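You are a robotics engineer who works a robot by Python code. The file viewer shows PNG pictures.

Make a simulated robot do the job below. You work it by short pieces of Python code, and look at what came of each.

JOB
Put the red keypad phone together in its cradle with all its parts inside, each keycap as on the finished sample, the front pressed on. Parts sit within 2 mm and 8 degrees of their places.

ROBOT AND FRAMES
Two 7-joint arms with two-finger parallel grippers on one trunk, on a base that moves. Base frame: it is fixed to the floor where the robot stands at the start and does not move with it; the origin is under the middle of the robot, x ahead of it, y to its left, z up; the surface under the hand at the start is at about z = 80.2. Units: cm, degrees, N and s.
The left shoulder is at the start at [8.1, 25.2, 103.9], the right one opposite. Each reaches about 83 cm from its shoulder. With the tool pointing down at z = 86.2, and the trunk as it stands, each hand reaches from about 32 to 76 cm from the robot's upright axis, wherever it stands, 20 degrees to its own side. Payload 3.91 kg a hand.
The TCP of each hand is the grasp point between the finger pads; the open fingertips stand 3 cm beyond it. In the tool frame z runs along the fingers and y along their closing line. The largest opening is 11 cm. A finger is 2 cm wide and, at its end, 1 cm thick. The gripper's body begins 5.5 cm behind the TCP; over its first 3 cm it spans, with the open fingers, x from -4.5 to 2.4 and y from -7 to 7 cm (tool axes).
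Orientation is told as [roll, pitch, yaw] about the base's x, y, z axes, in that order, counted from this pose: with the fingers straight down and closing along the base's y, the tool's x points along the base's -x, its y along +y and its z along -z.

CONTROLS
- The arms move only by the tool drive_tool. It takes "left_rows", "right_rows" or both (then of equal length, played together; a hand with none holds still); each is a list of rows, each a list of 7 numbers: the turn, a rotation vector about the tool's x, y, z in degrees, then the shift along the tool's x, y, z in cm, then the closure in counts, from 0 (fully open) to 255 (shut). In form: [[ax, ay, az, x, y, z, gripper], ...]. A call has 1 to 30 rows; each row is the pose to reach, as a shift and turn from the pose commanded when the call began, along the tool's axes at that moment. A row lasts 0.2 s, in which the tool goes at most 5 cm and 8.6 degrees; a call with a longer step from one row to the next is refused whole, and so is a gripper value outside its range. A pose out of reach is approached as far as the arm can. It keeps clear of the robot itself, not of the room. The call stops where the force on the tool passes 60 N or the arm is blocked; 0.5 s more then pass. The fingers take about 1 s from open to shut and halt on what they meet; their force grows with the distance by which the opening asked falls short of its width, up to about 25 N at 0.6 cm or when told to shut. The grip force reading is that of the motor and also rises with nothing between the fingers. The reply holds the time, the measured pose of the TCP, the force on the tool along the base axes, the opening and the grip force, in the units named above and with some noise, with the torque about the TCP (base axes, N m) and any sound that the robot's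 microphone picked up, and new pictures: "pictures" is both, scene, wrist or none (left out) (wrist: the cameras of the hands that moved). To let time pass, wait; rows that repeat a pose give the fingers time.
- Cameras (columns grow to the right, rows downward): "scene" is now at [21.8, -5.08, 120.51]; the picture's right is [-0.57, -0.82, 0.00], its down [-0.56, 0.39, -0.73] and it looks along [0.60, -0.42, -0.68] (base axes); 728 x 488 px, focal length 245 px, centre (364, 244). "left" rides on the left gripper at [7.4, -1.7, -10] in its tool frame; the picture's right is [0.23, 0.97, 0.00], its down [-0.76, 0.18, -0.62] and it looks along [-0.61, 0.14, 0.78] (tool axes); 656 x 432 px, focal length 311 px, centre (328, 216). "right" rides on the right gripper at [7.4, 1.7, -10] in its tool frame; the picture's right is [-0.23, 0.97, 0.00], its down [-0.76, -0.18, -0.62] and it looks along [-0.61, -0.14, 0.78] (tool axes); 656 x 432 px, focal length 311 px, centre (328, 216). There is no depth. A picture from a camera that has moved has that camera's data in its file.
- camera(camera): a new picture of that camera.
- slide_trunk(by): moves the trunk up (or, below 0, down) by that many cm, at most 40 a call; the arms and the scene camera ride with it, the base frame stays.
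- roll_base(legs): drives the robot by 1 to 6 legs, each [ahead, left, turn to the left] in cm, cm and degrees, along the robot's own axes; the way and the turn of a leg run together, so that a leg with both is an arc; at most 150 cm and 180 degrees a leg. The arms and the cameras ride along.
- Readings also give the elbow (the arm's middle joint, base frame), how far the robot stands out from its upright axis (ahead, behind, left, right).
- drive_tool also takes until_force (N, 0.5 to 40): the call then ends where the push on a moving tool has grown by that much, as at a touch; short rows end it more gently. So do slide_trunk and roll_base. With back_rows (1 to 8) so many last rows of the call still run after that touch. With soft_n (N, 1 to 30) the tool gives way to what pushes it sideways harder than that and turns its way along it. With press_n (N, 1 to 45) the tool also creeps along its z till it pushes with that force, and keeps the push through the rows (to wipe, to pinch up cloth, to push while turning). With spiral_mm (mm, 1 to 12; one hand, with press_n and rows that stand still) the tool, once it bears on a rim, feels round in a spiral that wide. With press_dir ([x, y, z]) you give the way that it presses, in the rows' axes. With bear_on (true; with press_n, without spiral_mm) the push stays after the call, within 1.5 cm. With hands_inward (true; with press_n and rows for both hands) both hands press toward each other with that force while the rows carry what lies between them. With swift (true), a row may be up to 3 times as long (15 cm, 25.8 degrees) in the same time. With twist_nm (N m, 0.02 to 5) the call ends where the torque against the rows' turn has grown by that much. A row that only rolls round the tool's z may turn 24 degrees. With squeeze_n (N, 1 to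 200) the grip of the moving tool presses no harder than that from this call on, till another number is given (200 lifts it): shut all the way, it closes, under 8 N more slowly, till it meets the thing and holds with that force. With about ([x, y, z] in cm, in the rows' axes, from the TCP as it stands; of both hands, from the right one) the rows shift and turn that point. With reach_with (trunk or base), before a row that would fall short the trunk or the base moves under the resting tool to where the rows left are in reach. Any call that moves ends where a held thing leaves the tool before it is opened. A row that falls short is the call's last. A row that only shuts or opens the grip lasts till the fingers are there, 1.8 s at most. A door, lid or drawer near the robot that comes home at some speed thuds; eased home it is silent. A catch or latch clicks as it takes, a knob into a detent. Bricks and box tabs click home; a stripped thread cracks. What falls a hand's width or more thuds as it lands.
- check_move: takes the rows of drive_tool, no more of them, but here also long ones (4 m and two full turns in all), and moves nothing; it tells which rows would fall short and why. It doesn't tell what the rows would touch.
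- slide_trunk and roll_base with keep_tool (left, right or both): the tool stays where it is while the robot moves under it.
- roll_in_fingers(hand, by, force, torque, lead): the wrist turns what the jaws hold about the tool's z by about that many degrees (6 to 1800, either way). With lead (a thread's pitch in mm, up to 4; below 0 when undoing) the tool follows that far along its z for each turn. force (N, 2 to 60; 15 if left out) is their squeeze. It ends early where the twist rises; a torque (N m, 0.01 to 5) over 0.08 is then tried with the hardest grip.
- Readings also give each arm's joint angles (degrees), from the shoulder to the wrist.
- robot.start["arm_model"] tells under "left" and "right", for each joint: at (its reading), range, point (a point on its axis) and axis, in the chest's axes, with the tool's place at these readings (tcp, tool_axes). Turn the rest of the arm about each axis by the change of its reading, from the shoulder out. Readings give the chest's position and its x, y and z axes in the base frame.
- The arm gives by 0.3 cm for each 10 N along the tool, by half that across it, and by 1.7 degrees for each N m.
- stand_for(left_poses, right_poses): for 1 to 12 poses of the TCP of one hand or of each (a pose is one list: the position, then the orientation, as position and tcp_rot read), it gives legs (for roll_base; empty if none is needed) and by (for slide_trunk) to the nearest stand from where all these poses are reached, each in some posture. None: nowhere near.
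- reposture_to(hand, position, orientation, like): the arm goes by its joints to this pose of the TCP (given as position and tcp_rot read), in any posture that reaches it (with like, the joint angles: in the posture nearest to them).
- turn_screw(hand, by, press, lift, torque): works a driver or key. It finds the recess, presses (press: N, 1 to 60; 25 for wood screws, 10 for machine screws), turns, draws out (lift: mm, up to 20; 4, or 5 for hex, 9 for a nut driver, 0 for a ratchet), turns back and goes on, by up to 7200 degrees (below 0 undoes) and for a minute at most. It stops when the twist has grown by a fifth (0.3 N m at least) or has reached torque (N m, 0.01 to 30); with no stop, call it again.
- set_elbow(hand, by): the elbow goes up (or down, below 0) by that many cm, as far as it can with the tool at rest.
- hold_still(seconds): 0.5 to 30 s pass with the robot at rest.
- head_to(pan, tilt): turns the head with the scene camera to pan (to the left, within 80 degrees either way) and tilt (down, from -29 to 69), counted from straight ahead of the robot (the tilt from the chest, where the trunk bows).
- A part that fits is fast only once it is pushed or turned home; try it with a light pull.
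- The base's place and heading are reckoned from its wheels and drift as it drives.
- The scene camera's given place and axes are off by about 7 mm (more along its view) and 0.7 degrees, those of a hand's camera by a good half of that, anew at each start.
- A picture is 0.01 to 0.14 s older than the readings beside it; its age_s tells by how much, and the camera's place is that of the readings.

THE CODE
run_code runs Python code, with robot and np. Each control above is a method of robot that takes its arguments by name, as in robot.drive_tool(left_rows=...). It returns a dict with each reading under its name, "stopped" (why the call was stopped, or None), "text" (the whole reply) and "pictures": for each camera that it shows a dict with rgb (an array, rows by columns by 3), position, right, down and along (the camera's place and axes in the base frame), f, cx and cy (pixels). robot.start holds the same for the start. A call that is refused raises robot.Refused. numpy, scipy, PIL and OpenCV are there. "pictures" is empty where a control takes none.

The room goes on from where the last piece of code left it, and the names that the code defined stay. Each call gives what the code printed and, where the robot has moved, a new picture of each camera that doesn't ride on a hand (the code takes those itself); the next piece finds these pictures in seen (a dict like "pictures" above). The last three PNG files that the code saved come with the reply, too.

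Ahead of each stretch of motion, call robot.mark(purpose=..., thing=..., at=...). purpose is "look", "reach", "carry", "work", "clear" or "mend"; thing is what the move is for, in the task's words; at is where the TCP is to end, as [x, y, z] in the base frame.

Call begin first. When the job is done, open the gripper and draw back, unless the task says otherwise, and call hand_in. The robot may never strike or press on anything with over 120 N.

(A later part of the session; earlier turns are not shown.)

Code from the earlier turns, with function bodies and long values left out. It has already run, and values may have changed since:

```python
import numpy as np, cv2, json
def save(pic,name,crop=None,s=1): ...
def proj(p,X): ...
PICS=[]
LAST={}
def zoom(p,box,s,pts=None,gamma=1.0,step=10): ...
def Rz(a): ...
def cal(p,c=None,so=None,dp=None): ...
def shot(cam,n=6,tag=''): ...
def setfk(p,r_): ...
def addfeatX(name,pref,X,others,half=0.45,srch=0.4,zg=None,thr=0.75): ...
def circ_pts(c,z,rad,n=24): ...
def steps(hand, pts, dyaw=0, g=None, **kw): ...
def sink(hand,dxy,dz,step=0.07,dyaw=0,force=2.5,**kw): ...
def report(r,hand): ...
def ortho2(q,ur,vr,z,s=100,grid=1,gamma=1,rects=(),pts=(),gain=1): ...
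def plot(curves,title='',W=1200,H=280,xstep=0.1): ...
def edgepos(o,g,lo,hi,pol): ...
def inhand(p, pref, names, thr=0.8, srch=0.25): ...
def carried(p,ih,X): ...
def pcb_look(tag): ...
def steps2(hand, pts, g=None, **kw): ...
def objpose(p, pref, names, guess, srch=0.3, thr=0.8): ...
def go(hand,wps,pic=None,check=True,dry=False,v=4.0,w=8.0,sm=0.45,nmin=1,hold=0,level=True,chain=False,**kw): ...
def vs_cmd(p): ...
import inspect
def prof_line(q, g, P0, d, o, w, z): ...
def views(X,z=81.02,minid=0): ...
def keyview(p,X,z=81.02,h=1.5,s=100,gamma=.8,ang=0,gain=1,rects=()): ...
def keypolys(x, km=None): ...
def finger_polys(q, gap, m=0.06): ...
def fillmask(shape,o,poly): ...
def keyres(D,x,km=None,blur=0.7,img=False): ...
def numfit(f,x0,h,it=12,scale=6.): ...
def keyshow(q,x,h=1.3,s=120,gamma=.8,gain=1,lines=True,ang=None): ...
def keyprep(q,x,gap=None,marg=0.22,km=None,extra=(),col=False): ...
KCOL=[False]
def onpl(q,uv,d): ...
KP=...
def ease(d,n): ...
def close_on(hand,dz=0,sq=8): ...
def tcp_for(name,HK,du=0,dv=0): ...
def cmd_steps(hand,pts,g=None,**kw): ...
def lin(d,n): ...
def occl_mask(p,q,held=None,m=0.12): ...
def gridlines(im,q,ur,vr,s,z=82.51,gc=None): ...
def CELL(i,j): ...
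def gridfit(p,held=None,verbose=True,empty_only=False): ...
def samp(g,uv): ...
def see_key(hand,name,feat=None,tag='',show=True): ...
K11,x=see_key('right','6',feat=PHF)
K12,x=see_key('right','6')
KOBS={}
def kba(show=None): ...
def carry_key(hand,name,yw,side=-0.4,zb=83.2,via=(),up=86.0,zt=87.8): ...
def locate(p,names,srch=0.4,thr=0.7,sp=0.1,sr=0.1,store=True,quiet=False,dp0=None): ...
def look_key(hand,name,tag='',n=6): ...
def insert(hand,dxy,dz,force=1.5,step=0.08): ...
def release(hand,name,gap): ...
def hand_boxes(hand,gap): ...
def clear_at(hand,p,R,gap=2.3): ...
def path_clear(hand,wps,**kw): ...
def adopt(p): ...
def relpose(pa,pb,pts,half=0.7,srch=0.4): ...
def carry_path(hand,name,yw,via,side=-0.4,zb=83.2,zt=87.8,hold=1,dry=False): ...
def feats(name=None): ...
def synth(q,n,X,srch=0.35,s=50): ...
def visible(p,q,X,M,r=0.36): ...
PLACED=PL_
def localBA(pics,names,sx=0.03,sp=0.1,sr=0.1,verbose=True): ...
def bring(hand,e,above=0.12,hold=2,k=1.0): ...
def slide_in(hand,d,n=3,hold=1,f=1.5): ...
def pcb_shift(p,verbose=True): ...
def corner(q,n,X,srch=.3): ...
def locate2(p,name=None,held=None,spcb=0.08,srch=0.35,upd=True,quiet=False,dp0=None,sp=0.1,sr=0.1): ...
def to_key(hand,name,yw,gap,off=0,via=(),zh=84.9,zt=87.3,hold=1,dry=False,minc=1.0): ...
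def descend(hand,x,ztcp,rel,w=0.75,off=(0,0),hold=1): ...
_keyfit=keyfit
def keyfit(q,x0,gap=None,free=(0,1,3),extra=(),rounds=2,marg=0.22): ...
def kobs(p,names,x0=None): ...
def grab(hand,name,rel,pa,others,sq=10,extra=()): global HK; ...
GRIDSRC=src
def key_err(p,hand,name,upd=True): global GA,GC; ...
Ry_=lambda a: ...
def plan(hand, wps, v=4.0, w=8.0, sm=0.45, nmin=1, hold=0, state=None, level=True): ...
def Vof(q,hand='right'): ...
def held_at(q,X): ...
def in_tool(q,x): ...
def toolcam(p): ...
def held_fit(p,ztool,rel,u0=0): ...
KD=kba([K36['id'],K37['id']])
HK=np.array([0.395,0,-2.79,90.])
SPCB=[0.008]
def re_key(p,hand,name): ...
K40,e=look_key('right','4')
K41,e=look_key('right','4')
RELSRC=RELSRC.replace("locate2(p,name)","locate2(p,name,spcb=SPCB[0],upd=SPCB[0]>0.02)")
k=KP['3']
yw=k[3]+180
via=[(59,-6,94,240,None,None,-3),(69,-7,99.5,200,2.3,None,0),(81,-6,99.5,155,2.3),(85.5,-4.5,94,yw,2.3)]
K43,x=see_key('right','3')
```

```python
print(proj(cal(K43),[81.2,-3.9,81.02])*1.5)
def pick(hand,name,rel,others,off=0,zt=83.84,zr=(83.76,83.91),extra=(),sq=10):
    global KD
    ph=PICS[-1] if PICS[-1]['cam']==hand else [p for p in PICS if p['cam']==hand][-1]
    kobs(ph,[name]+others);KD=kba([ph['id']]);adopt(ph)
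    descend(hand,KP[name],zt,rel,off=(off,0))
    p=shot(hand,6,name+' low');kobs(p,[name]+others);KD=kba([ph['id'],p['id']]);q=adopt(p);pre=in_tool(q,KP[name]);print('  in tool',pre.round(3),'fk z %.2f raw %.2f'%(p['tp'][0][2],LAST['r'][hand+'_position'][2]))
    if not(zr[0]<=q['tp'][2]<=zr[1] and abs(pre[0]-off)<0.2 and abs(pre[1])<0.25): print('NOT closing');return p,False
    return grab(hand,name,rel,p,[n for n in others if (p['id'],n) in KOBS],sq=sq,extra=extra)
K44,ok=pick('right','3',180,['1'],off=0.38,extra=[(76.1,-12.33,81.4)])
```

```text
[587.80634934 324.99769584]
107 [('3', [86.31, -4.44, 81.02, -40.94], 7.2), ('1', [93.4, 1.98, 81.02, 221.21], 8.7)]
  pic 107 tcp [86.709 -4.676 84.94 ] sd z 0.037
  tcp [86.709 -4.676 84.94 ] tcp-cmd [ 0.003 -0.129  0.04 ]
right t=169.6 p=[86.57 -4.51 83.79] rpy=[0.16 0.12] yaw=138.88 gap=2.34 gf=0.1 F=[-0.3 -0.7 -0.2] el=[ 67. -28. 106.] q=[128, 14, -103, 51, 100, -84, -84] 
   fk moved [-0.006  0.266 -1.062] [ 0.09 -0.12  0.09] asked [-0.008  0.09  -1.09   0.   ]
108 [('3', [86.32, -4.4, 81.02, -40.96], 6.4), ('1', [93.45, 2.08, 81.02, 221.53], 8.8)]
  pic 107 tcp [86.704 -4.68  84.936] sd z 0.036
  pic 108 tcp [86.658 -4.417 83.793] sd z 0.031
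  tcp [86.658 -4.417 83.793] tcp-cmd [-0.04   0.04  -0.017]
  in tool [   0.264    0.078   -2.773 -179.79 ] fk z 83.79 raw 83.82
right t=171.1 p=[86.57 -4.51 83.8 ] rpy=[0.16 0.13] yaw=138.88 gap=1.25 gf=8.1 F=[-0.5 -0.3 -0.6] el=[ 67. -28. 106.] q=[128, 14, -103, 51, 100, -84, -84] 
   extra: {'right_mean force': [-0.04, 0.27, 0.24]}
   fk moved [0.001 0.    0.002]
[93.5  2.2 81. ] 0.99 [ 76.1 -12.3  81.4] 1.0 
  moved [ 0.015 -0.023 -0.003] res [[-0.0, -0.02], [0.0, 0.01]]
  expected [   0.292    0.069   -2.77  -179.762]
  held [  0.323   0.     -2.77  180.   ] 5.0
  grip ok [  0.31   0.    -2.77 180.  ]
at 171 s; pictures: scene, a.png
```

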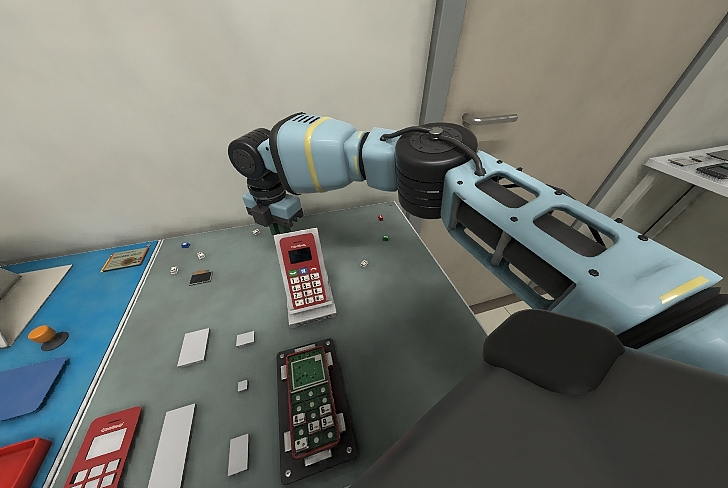

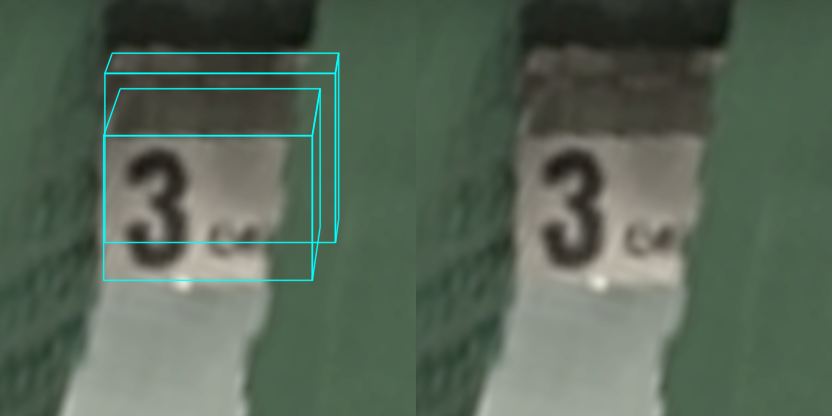

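```python
via=[(85.8,-4.6,93.5,None,None),(81,-5.5,100,150,None),(69,-7,100,168,None),(58,-8,94,179.7,None)]
carry_path('right','3',180,via)
SPCB[0]=0.05
K45,e=look_key('right','3');save(K45,'b.png',s=1.5)
if np.abs(e[:2]-[0,0.35]).max()<0.3:
    bring('right',e,above=0.08)
    K46,e=look_key('right','3')
```

```text
rows 17 min clearance 3.16 cam-wall at row 0 [3.2, 3.3, 3.6, 4.4, 5.4, 4.5, 4.2, 3.7, 3.9, 5.8, 7.5, 8.9, 9.8, 10.4, 10.6, 10.7, 10.7]
right t=175.0 p=[51.79 -8.22 87.05] rpy=[ 0.02 -0.16] yaw=179.52 gap=1.25 gf=8.2 F=[-0.3  0.2  0.2] el=[ 66. -35. 111.] q=[140, 26, -99, 133, 99, -79, -56] 
located 110 dp [-0.048  0.144 -0.042 -0.029 -0.016 -0.011] fix 8 pcb 10 rms 0.06 pcb shift [ 0.002  0.004 -0.012]  dropped ['scr2']
  grid shift [ 0.005 -0.02 ] turn -0.0 U [0.01, 0.01, 0.01] V [-0.02, -0.01, -0.02, 0.02, -0.02]
  tcp [51.746 -8.08  87.006] [  0.05  -0.14 179.51] | to cell [-0.064  0.19  -0.867] dyaw 0.24 | tcp-cmd [0.075 0.193 0.236] GC [50.051 -6.164] -0.25
right t=175.9 p=[51.77 -8.   86.16] rpy=[ 0.01 -0.14] yaw=179.40 gap=1.25 gf=8.5 F=[-0.5 -0.3 -0.7] el=[ 66. -35. 111.] q=[138, 25, -100, 133, 98, -78, -55] 
   extra: {'right_mean force': [-0.25, 0.28, -0.27]}
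   fk moved [-0.025  0.219 -0.885] [ 0.01 -0.02 -0.12] asked [-0.064  0.19  -0.787  0.   ]
located 111 dp [-0.124  0.123 -0.056 -0.046 -0.106 -0.033] fix 9 pcb 7 rms 0.15 pcb shift [-0.028  0.01  -0.113]  dropped []
  grid shift [0.12 0.01] turn -0.2 U [0.13, 0.13] V [0.0, 0.0, 0.05]
  tcp [51.646 -7.882 86.107] [  0.06  -0.03 179.37] | to cell [ 0.097 -0.006  0.032] dyaw 0.22 | tcp-cmd [0.039 0.201 0.125] GC [50.123 -6.158] -0.41
at 176 s; pictures: scene, b.png
```

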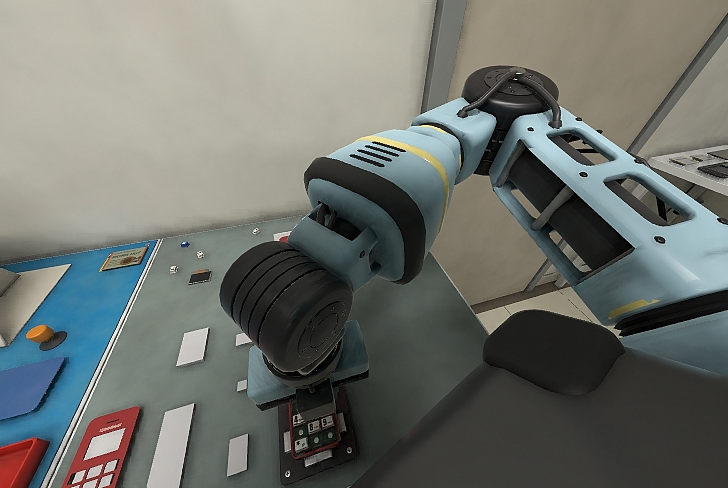

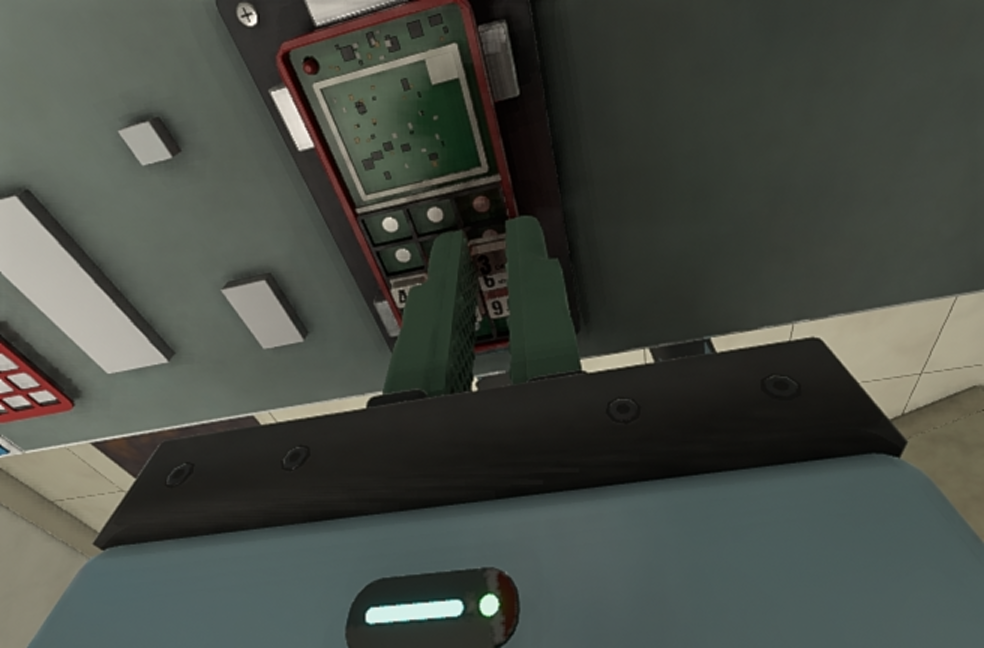

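```python
GRIDSRC=GRIDSRC.replace("for r_ in res[ax]);tot+=","for r_ in res[ax])+0.25*np.minimum((rng/GPRI[0])**2,30);tot+=");exec(GRIDSRC);GPRI=[0.04]
GC=np.array([50.051,-6.164]);GA=-0.25;SPCB[0]=0.01
e=re_key(K46,'right','3')
save(zoom(K46,(270,100,370,210),8,gamma=.6),'a.png')
```

```text
located 111 dp [-0.09   0.112 -0.052 -0.031 -0.03   0.076] fix 8 pcb 7 rms 0.08 pcb shift [-0.002  0.001 -0.005]  dropped ['scr2']
  grid shift [ 0.005 -0.005] turn -0.0 U [0.01, 0.01] V [-0.0, -0.01, 0.03]
  tcp [51.68  -7.893 86.112] [  0.04  -0.11 179.48] | to cell [ 0.004 -0.     0.027] dyaw 0.27 | tcp-cmd [0.073 0.19  0.13 ] GC [50.054 -6.167] -0.25
at 176 s; pictures: a.png
```

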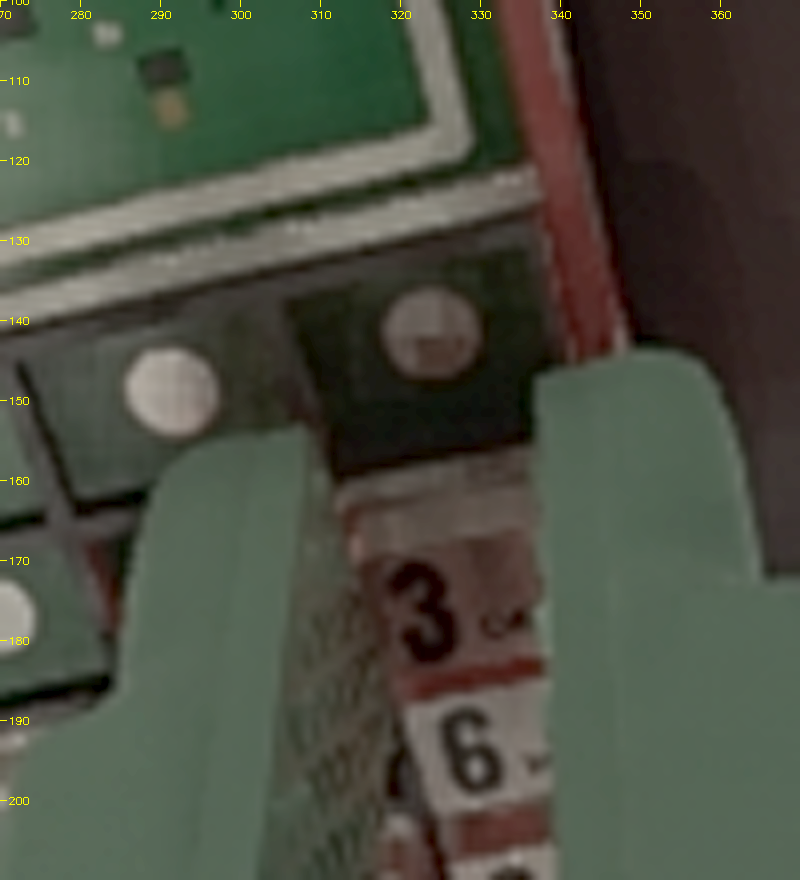

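```python
insert('right',(0,0),0.2,step=0.1)
K47,e=look_key('right','3')
if e[2]>0.12 and not LAST['r']['stopped']: K48,d=release('right','3',1.9)
```

```text
right t=176.6 p=[51.76 -8.08 85.97] rpy=[-0.01 -0.12] yaw=179.44 gap=1.25 gf=8.5 F=[-0.2 -0.6  0.1] el=[ 66. -35. 111.] q=[138, 26, -100, 133, 97, -78, -55] 
   fk moved [-0.008 -0.078 -0.189] [ 0.03 -0.02  0.04] asked [ 0.   0.  -0.2  0. ]
located 112 dp [-0.098  0.109 -0.023 -0.08  -0.02   0.068] fix 8 pcb 7 rms 0.09 pcb shift [ 0.001 -0.004 -0.045]  dropped ['scr2']
  grid shift [ 0.01 -0.05] turn -0.2 U [0.01, 0.02] V [-0.06, -0.06, 0.0]
  tcp [51.664 -7.974 85.951] [  0.07  -0.1  179.5 ] | to cell [0.02  0.049 0.188] dyaw 0.09 | tcp-cmd [0.057 0.109 0.169] GC [50.06  -6.197] -0.41
right t=176.9 p=[51.75 -8.09 85.98] rpy=[-0.02 -0.12] yaw=179.44 gap=1.86 gf=0.0 F=[-0.7 -0.4  0.7] el=[ 66. -35. 111.] q=[138, 26, -100, 133, 97, -78, -55] 
   extra: {'right_mean force': [-0.12, 0.14, -0.05]}
located 113 dp [-0.091  0.101 -0.045 -0.026 -0.006  0.064] fix 8 pcb 7 rms 0.07 pcb shift [ 0.001 -0.002 -0.037]  dropped ['scr2']
  grid shift [ 0.005 -0.025] turn 0.2 U [0.0, 0.0] V [-0.01, 0.04, -0.04]
  placed [51.358 -7.99  83.07   1.606] 6.0 off cell [-0.014 -0.039] tcp [51.662 -7.985 85.93 ] tcp-cmd [0.055 0.098 0.147]
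at 177 s; pictures: scene, a.png
```

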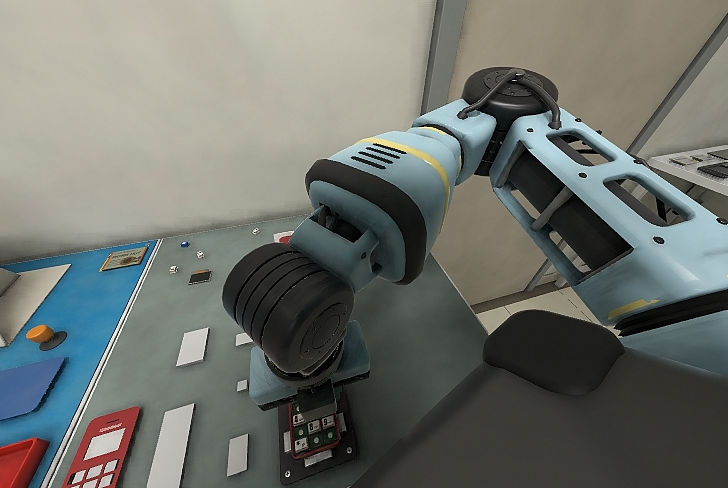

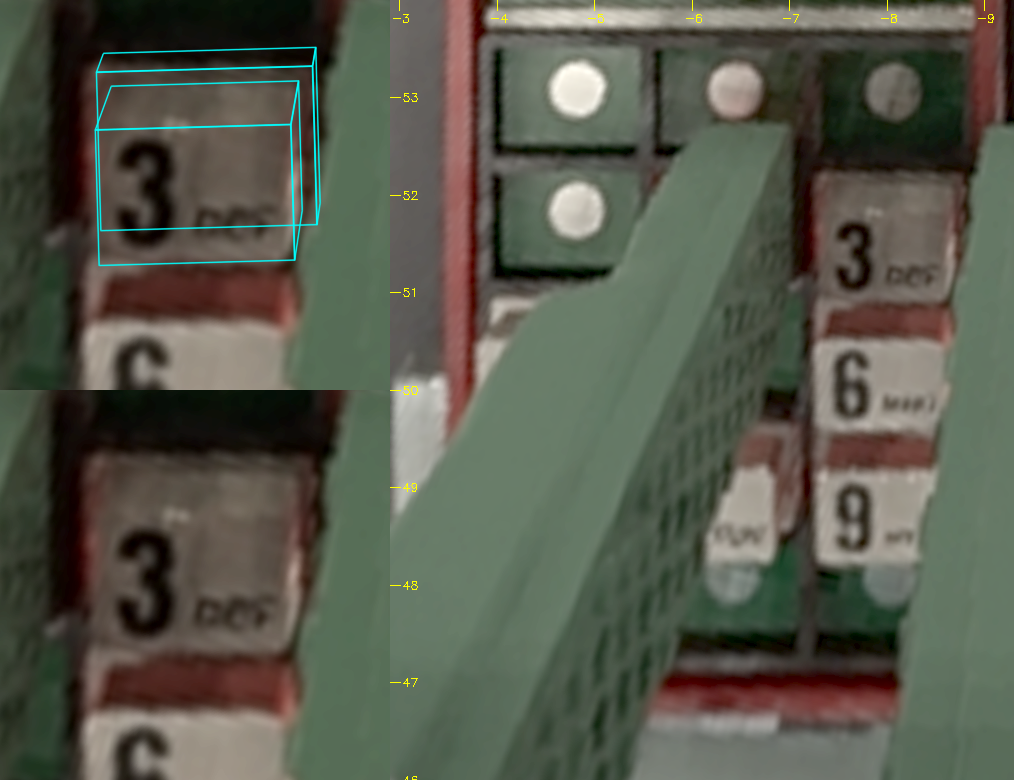

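```python
GC=GC+d*0.6;GA=-0.3
to_key('right','green',KP['green'][3],2.3,off=0,via=[(62,-20,88.5,165,2.3),(74,-26,88.3,152,2.3)])
K49,x=see_key('right','green')
```

```text
rows 15 min clearance 5.89 fing-sample at row 5 [10.5, 10.5, 9.6, 7.8, 5.9, 5.9, 7.0, 7.2, 7.5, 7.8, 9.3, 8.8, 7.4, 7.0, 6.9]
right t=180.4 p=[ 81.77 -28.47  84.88] rpy=[0.03 0.06] yaw=149.85 gap=2.26 gf=0.0 F=[ 0.3 -0.2 -0.8] el=[ 62. -51. 107.] q=[134, 56, -104, 93, 95, -84, -96] 
  key [ 82.114 -28.443  81.02  148.232] rms 7.3 tcp [ 81.772 -28.465  84.885] [  0.03   0.06 149.85] fk z 84.88 raw z 84.83 in tool [-0.28  -0.193 -3.865 -1.619] tcp-cmd [-0.208 -0.072 -0.015]
at 180 s; pictures: scene, a.png, b.png
```

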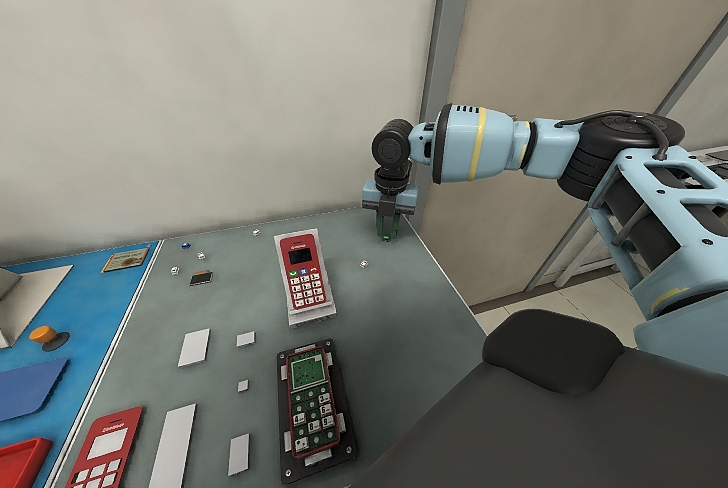

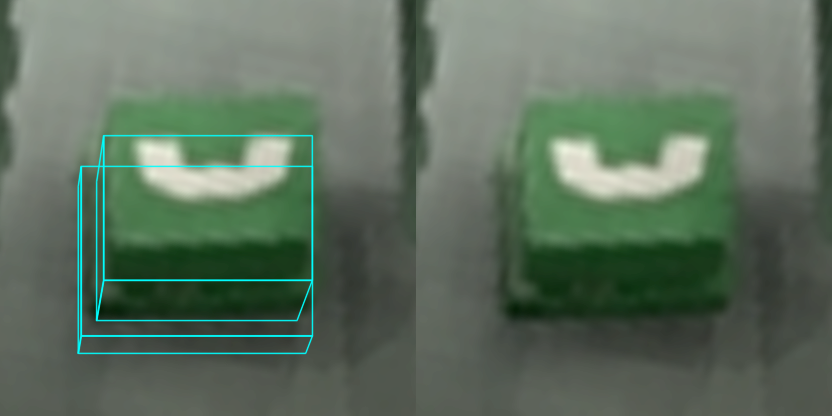

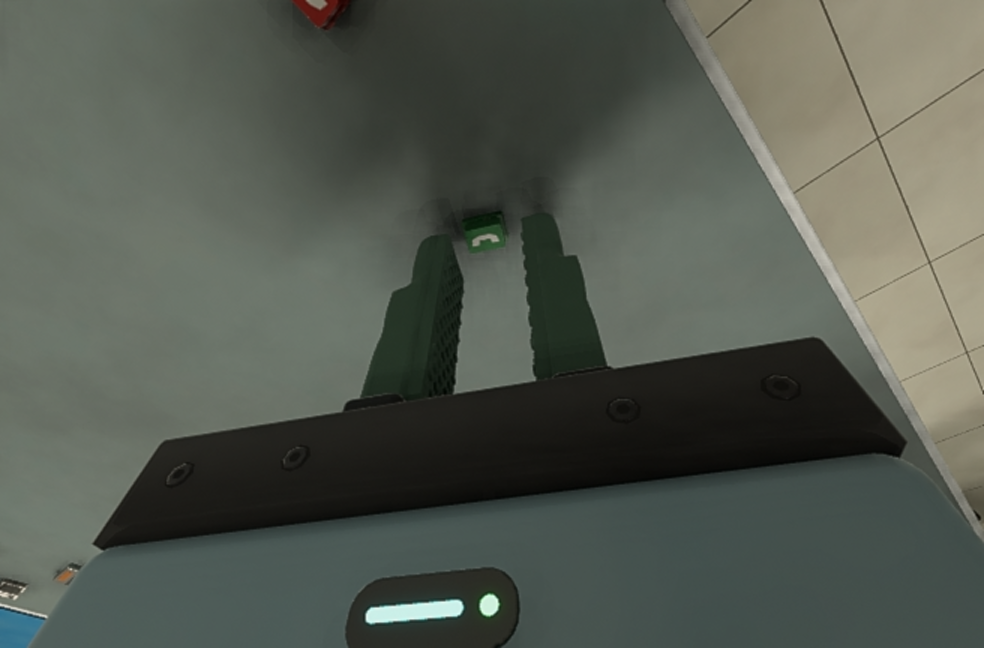

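```python
exec(inspect.getsource(keyprep).replace("(-.36,.36,-.55,.55)","(-.28,.28,-.56,.56)"))
q=cal(K49);KCOL[0]=True
x,e=keyfit(q,KP['green'],gap=K49['gap']);print(x,e)
x2,e=keyfit(q,x+np.r_[(Rz(150)@[0.24,0,0])[:2],0,0],gap=K49['gap']);print(x2,e)
save(np.hstack([keyshow(q,x,s=160),keyshow(q,x2,s=160)]),'a.png')
for n,p in(('green',K11),('green',K12),('green',PICS[8]),('red',PICS[8])):
    print(n,keyfit(cal(p),KP[n]),KOBS[(p['id'],n)])
```

```text
[ 82.12185778 -28.45168773  81.02       148.52433212] 10.755739599849454
[ 82.09409651 -28.50884634  81.02       149.83037793] 10.796554083981311
green (array([ 82.04752117, -28.46822985,  81.02      , 149.89652581]), 7.0206953927934865) (array([ 45.40883621, 166.39482634]), np.float64(149.8632031017163))
green (array([ 82.14088226, -28.50741539,  81.02      , 149.80641998]), 6.644975610118143) (array([ 34.2269563 , 176.83857442]), np.float64(149.79020461965334))
green (array([ 81.99110594, -28.25953369,  81.02      , 150.87563717]), 5.978714485310351) (array([ 55.83058351, 133.03326826]), np.float64(150.945461130009))
red (array([ 90.07608148, -29.8202441 ,  81.02      ,  89.35615247]), 4.654907631754079) (array([168.98587384, 244.27090039]), np.float64(89.43094175530729))
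at 180 s; pictures: a.png
```

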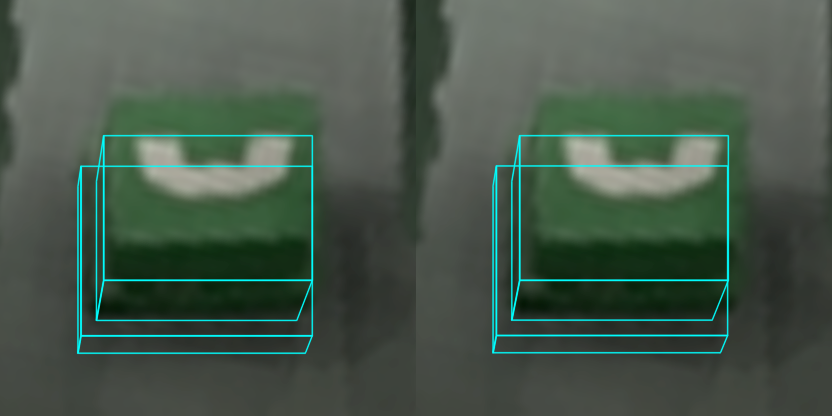

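```python
def keyfit(q,x0,gap=None,free=(0,1,3),extra=(),rounds=2,marg=0.22):
    x0=np.array(x0,float)
    if tuple(free)==(0,1,3) and marg>0.15:
        best=None
        for da,db in[(0,0),(.18,0),(-.18,0),(0,.18),(0,-.18)]:
            x,e=_keyfit(q,x0+np.r_[(Rz(x0[3])@[da,db,0])[:2],0,0],gap,free,extra,2,marg)
            if best is None or e<best[1]: best=(x,e)
            if da==0 and db==0 and e<6.5: break
        return best
    return _keyfit(q,x0,gap,free,extra,rounds,marg)
x,e=keyfit(q,KP['green'],gap=K49['gap']);print(x,e,in_tool(q,x))
save(np.hstack([keyshow(q,x,s=160)]),'a.png')
```

```text
[ 81.93943927 -28.28858813  81.02       150.02462935] 4.563894526518981 [-0.05191272 -0.23861584 -3.86460522  0.17319709]
at 180 s; pictures: a.png
```

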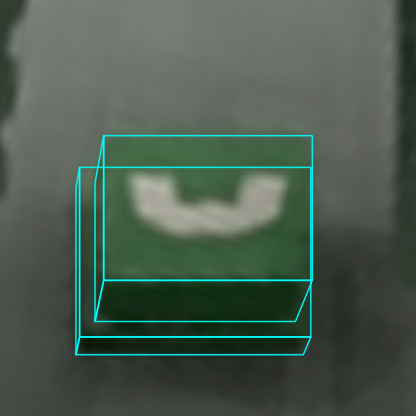

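```python
kobs(K49,['green']);KD=kba([K49['id']]);adopt(K49)
descend('right',KP['green'],83.84,0)
K50=shot('right',6,'green low');KP['red'][3]=89.4;kobs(K50,['green','red']);KD=kba([K49['id'],K50['id']]);q=adopt(K50);print(in_tool(q,KP['green']),K50['tp'][0],LAST['r']['right_position'])
save(np.hstack([keyshow(q,KP[n],s=160) for n in('green','red')]),'a.png');save(K50,'b.png',s=1.5)
```

```text
114 [('green', [81.94, -28.29, 81.02, 150.02], 4.6)]
  pic 114 tcp [ 81.803 -28.556  84.866] sd z 0.054
  tcp [ 81.803 -28.556  84.866] tcp-cmd [-0.177 -0.163 -0.034]
right t=181.3 p=[ 82.   -28.24  83.72] rpy=[0.07 0.1 ] yaw=149.83 gap=2.26 gf=0.0 F=[ 0.2 -0.   0.4] el=[ 62. -51. 107.] q=[132, 56, -104, 92, 94, -83, -96] 
   fk moved [ 0.224  0.224 -1.16 ] [-0.05 -0.01 -0.02] asked [ 0.131  0.126 -1.035  0.   ]
115 [('green', [81.95, -28.29, 81.02, 149.75], 4.4), ('red', [90.17, -29.89, 81.02, 88.4], 4.1)]
  pic 114 tcp [ 81.804 -28.556  84.866] sd z 0.054
  pic 115 tcp [ 81.972 -28.291  83.619] sd z 0.047
  tcp [ 81.972 -28.291  83.619] tcp-cmd [-0.139 -0.024 -0.247]
[-0.05158302  0.07802311 -2.59877091  0.02867297] [ 81.9960487  -28.24134281  83.72440242] [64.75, -57.79, 83.7]
at 181 s; pictures: scene, a.png, b.png
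```

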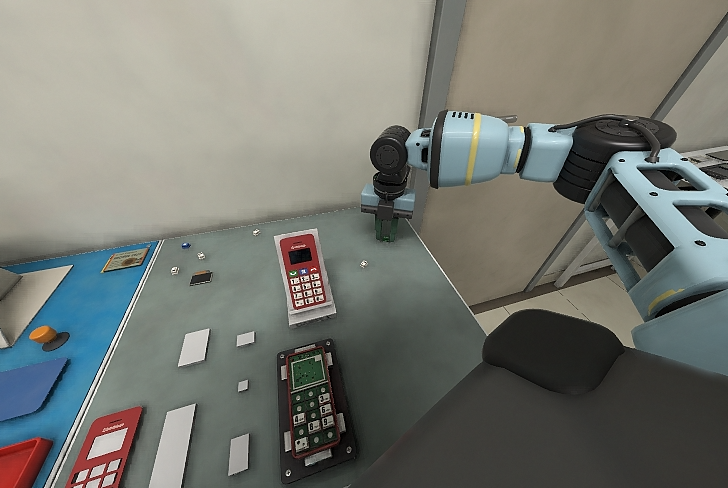

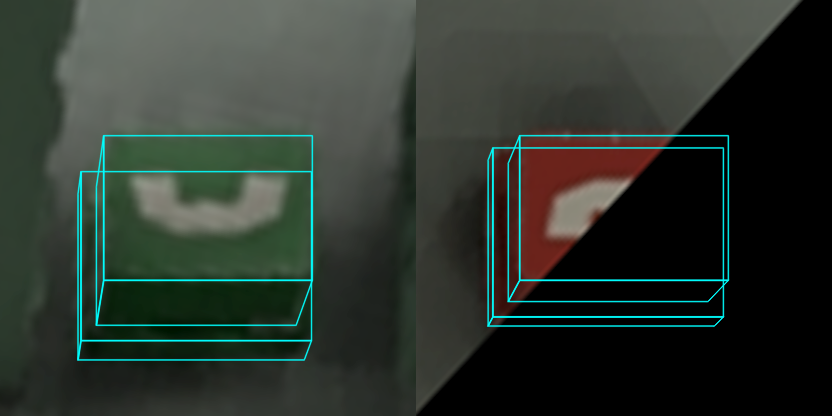

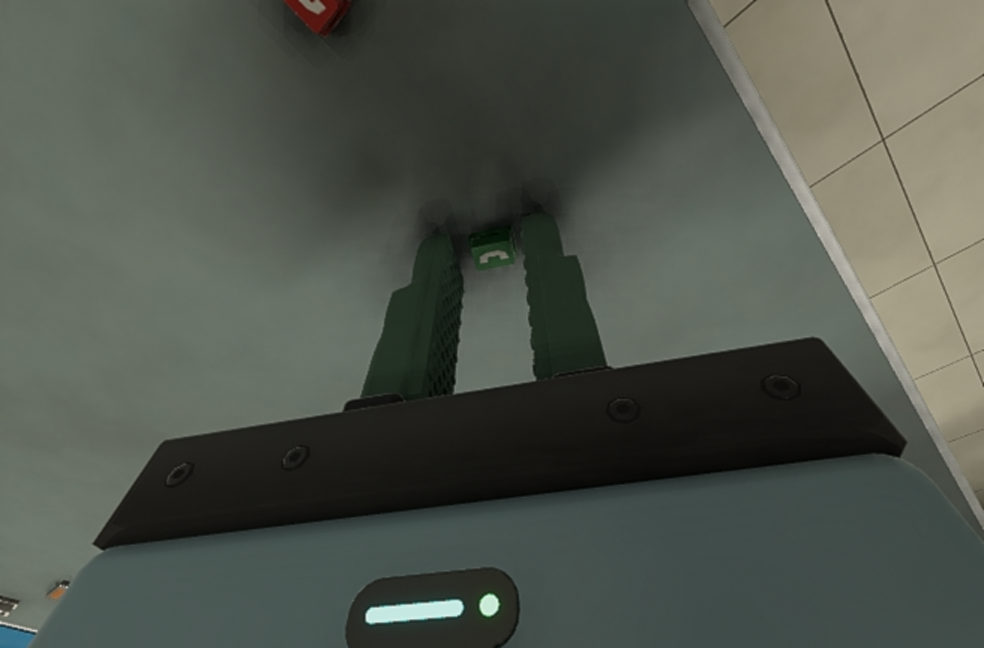

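```python
KOBS.pop((K50['id'],'red'));KD=kba([K50['id']]);adopt(K50)
K51,ok=grab('right','green',0,K50,[])
if ok:
    carry_path('right','green',0,[(79.5,-27.5,87.5,140,None),(62,-21,88.5,60,None)])
    K52,e=look_key('right','green');save(K52,'b.png',s=1.5)
```

```text
pic 115 tcp [ 81.999 -28.312  83.675] sd z 0.053
  tcp [ 81.999 -28.312  83.675] tcp-cmd [-0.112 -0.045 -0.191]
right t=182.6 p=[ 82.   -28.24  83.78] rpy=[0.07 0.1 ] yaw=149.83 gap=1.25 gf=8.0 F=[-0.1 -0.1  0.6] el=[ 61. -52. 106.] q=[132, 56, -104, 92, 94, -83, -96] 
   extra: {'right_mean force': [-0.25, -0.27, 0.24]}
   fk moved [0.    0.005 0.058]
  expected [-0.016  0.075 -2.713  0.023]
  held [ 0.032  0.    -2.713  0.   ] 3.3
  grip ok [ 0.013  0.    -2.713  0.   ]
rows 24 min clearance 6.58 fing-sample at row 16 [6.8, 7.7, 9.7, 10.1, 9.3, 8.7, 8.3, 8.0, 8.0, 8.1, 8.3, 8.6, 8.7, 8.1, 7.3, 6.8, 6.6, 6.8, 7.6, 8.8, 10.0, 10.7, 11.0, 11.0]
right t=187.8 p=[52.67 -4.89 86.65] rpy=[0.1 0.2] yaw=-0.83 gap=1.24 gf=8.3 F=[-0.4 -0.6 -0.3] el=[ 65. -32. 114.] q=[145, 20, -105, 127, 102, -72, 121] 
located 117 dp [0.046 0.103 0.062 0.085 0.003 0.137] fix 7 pcb 7 rms 0.17 pcb shift [-0.002  0.006 -0.035]  dropped []
  grid shift [0.    0.015] turn -0.1 U [-0.14, -0.0, 0.0] V [0.01, 0.01, 0.02, 0.02]
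  tcp [52.713 -4.792 86.715] [ 0.18  0.2  -0.69] | to cell [ 0.001  0.284 -0.632] dyaw 0.31 | tcp-cmd [0.014 0.114 0.002] GC [50.063 -6.198] -0.38
at 188 s; pictures: scene, a.png, b.png
```

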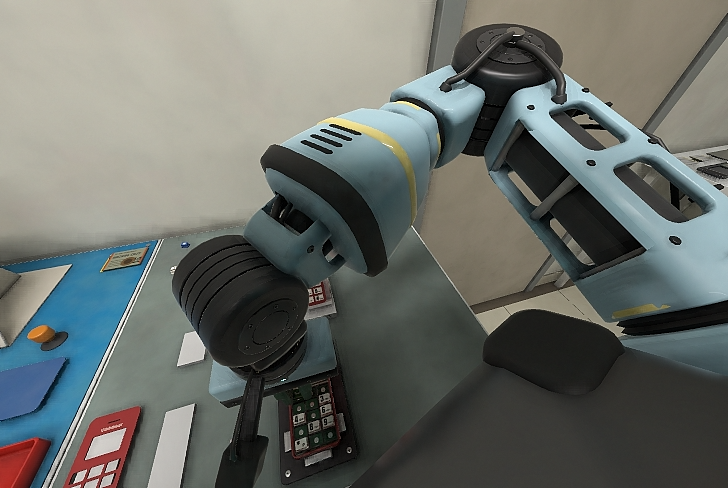

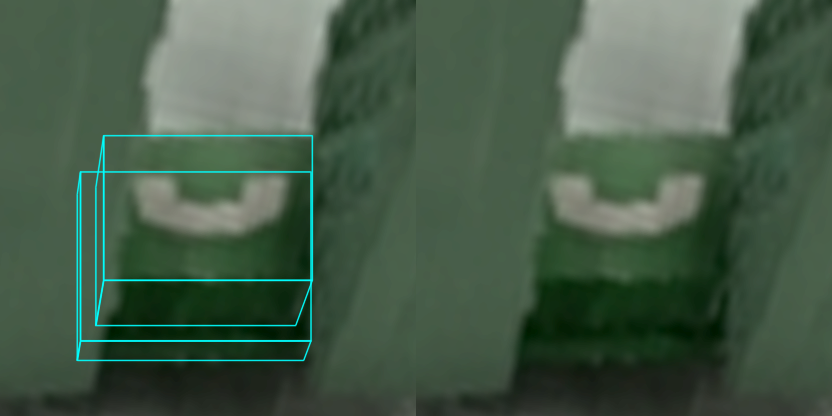

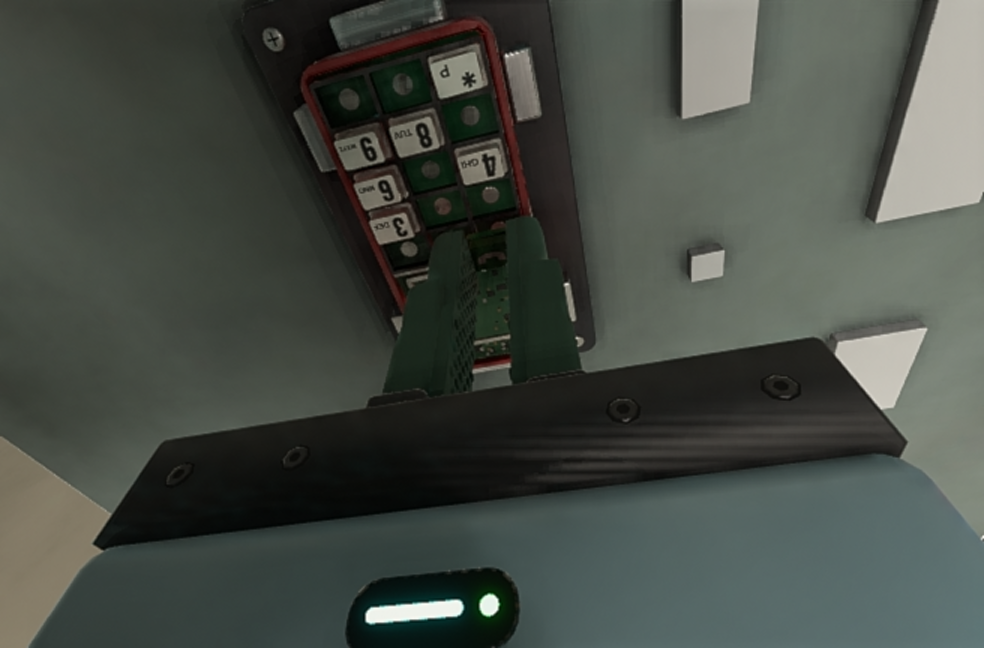

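```python
bring('right',e,above=0.08)
K53,e=look_key('right','green')
```

```text
right t=188.7 p=[52.53 -4.57 85.97] rpy=[0.17 0.2 ] yaw=-0.59 gap=1.24 gf=8.2 F=[-1.3 -0.  -0.5] el=[ 65. -31. 114.] q=[144, 19, -106, 126, 101, -72, 122] 
   extra: {'right_mean force': [-0.37, 0.45, -0.56]}
   fk moved [-0.14   0.322 -0.684] [0.07 0.   0.24] asked [ 0.001  0.284 -0.552  0.   ]
located 118 dp [0.107 0.095 0.064 0.056 0.02  0.033] fix 7 pcb 8 rms 0.17 pcb shift [ 0.001  0.007 -0.015]  dropped []
  grid shift [-0.005  0.   ] turn -0.0 U [0.0, -0.01] V [-0.01, 0.0, -0.0]
  tcp [52.635 -4.477 86.034] [ 0.23  0.22 -0.55] | to cell [ 0.077 -0.033  0.05 ] dyaw 0.17 | tcp-cmd [-0.065  0.144 -0.128] GC [50.06  -6.198] -0.38
at 189 s; pictures: scene
```

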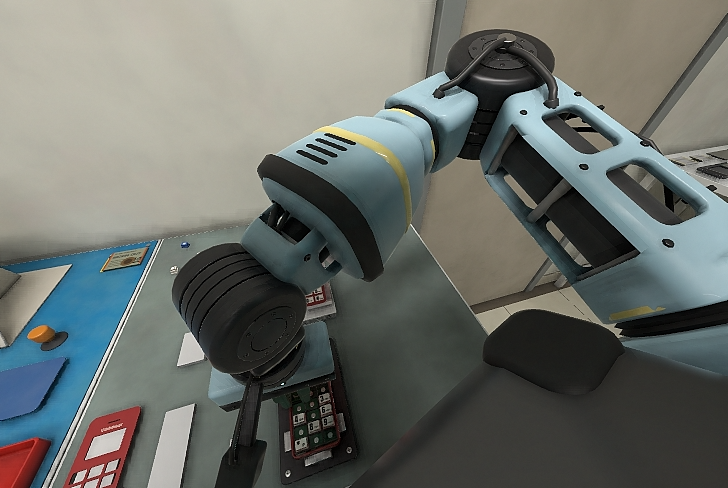

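```python
slide_in('right',(0.075,-0.025),2,2)
K54,e=look_key('right','green')
t,hk=held_fit(K54,HK[2],0,HK[0])
save(np.hstack([zoom(K53,(290,110,370,210),8,gamma=.5),zoom(K54,(290,110,370,210),8,gamma=.5)]),'a.png')
```

```text
right t=189.7 p=[52.63 -4.59 85.75] rpy=[0.18 0.3 ] yaw=-0.64 gap=1.24 gf=8.5 F=[-1.  -0.1 -0.7] el=[ 66. -31. 114.] q=[144, 19, -106, 126, 100, -72, 122] 
   extra: {'right_mean force': [0.09, 0.12, 0.41]}
   fk moved [ 0.1   -0.016 -0.216] [ 0.01  0.1  -0.06] asked [ 0.075 -0.025  0.     0.   ]
located 119 dp [0.122 0.06  0.087 0.065 0.005 0.067] fix 7 pcb 7 rms 0.13 pcb shift [-0.002  0.006 -0.017]  dropped []
  grid shift [ 0.    -0.005] turn -0.1 U [0.0, -0.0, 0.0] V [-0.02, 0.0, 0.0]
  tcp [52.75  -4.528 85.841] [ 0.25  0.3  -0.58] | to cell [-0.031  0.01   0.242] dyaw 0.12 | tcp-cmd [-0.025  0.119 -0.32 ] GC [50.06  -6.201] -0.46
  held [ 0.016  0.    -2.713  0.   ] 3.5
at 190 s; pictures: scene, a.png
```

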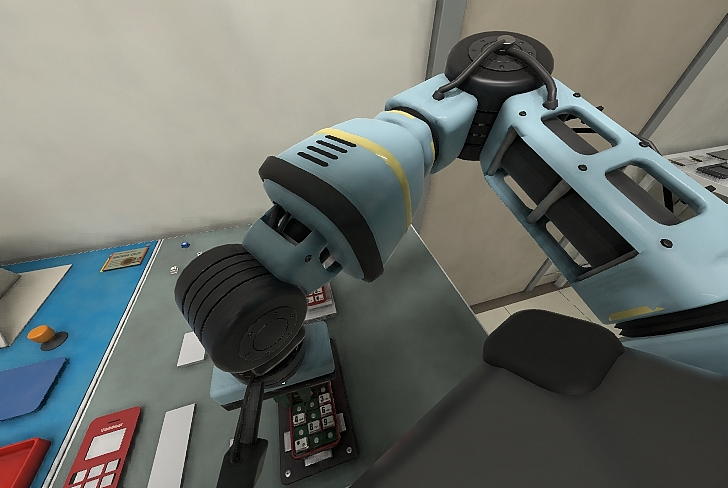

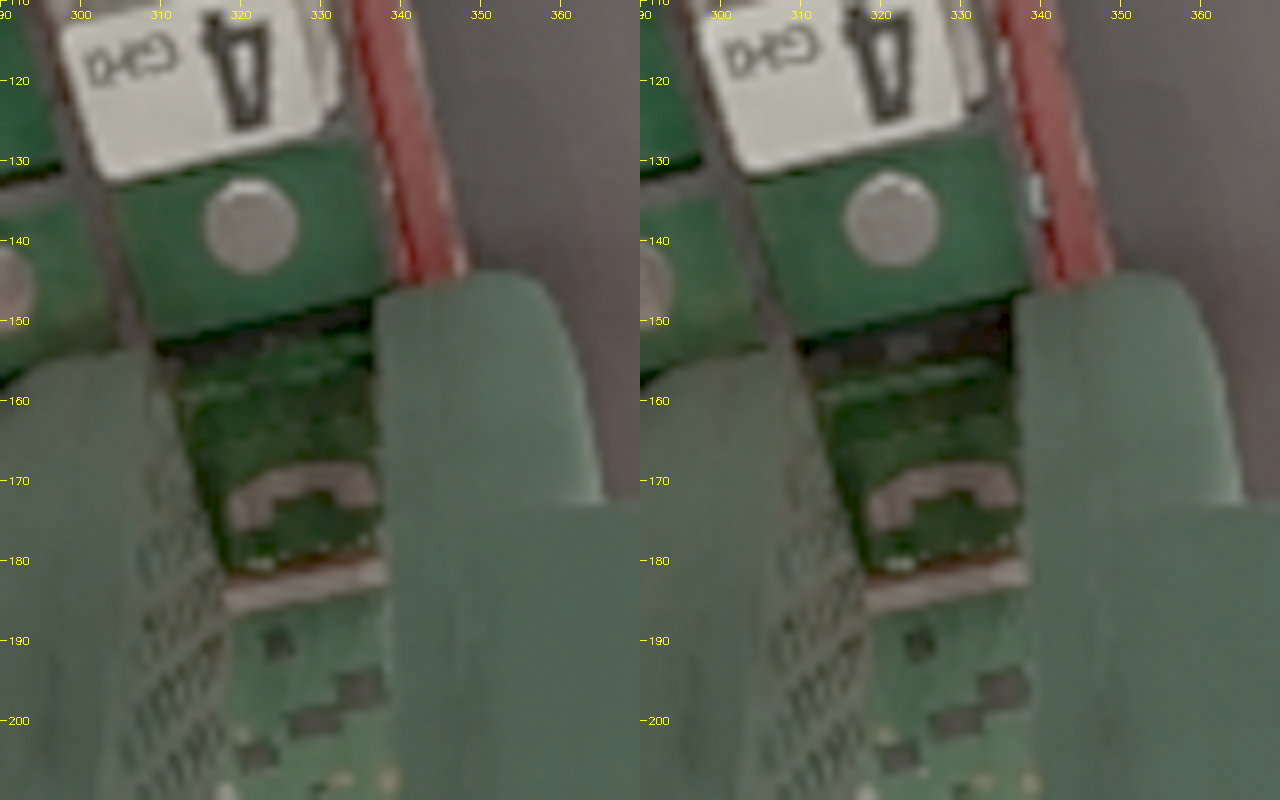

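```python
K55,d=release('right','green',1.9)
import shutil;shutil.copy('a.png','c.png')
if np.abs(PLACED['green'][:2]-CELL(0,0)).max()<0.1:
    to_key('right','7',KP['7'][3]-180,2.3,off=0,via=[(60,-19,88.5,20,2.3),(70,-22,88.3,38,2.3)])
    K56,x=see_key('right','7')
```

```text
right t=190.3 p=[52.63 -4.59 85.75] rpy=[0.18 0.3 ] yaw=-0.65 gap=1.84 gf=0.1 F=[-0.6  0.6 -0.2] el=[ 66. -31. 114.] q=[144, 19, -106, 126, 100, -72, 122] 
   extra: {'right_mean force': [-0.05, 0.09, 0.12]}
located 120 dp [ 0.121  0.068  0.083  0.037 -0.033  0.078] fix 7 pcb 8 rms 0.10 pcb shift [-0.001  0.004 -0.015]  dropped ['Pd02']
  grid shift [ 0.005 -0.005] turn -0.0 U [0.01, 0.0] V [-0.02, -0.0, -0.0]
  placed [52.74  -4.566 83.07  -0.604] 6.3 off cell [ 0.022 -0.058] tcp [52.749 -4.521 85.837] tcp-cmd [-0.026  0.125 -0.325]
rows 13 min clearance 2.96 body-sample at row 12 [10.9, 10.6, 9.5, 8.0, 7.1, 6.5, 6.3, 6.6, 5.6, 4.5, 3.3, 3.0, 3.0]
right t=193.3 p=[ 75.3  -20.9   84.84] rpy=[-0.1   0.18] yaw=39.07 gap=2.26 gf=0.1 F=[1.  0.3 0.4] el=[ 63. -49. 109.] q=[139, 51, -109, 106, 97, -80, 32] 
  key [ 75.384 -20.888  81.02  219.619] rms 6.8 tcp [ 75.296 -20.898  84.835] [-0.1   0.18 39.07] fk z 84.84 raw z 84.86 in tool [   0.087   -0.041   -3.815 -179.454] tcp-cmd [-0.033 -0.072 -0.065]
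at 193 s; pictures: scene, c.png, a.png, b.png
```

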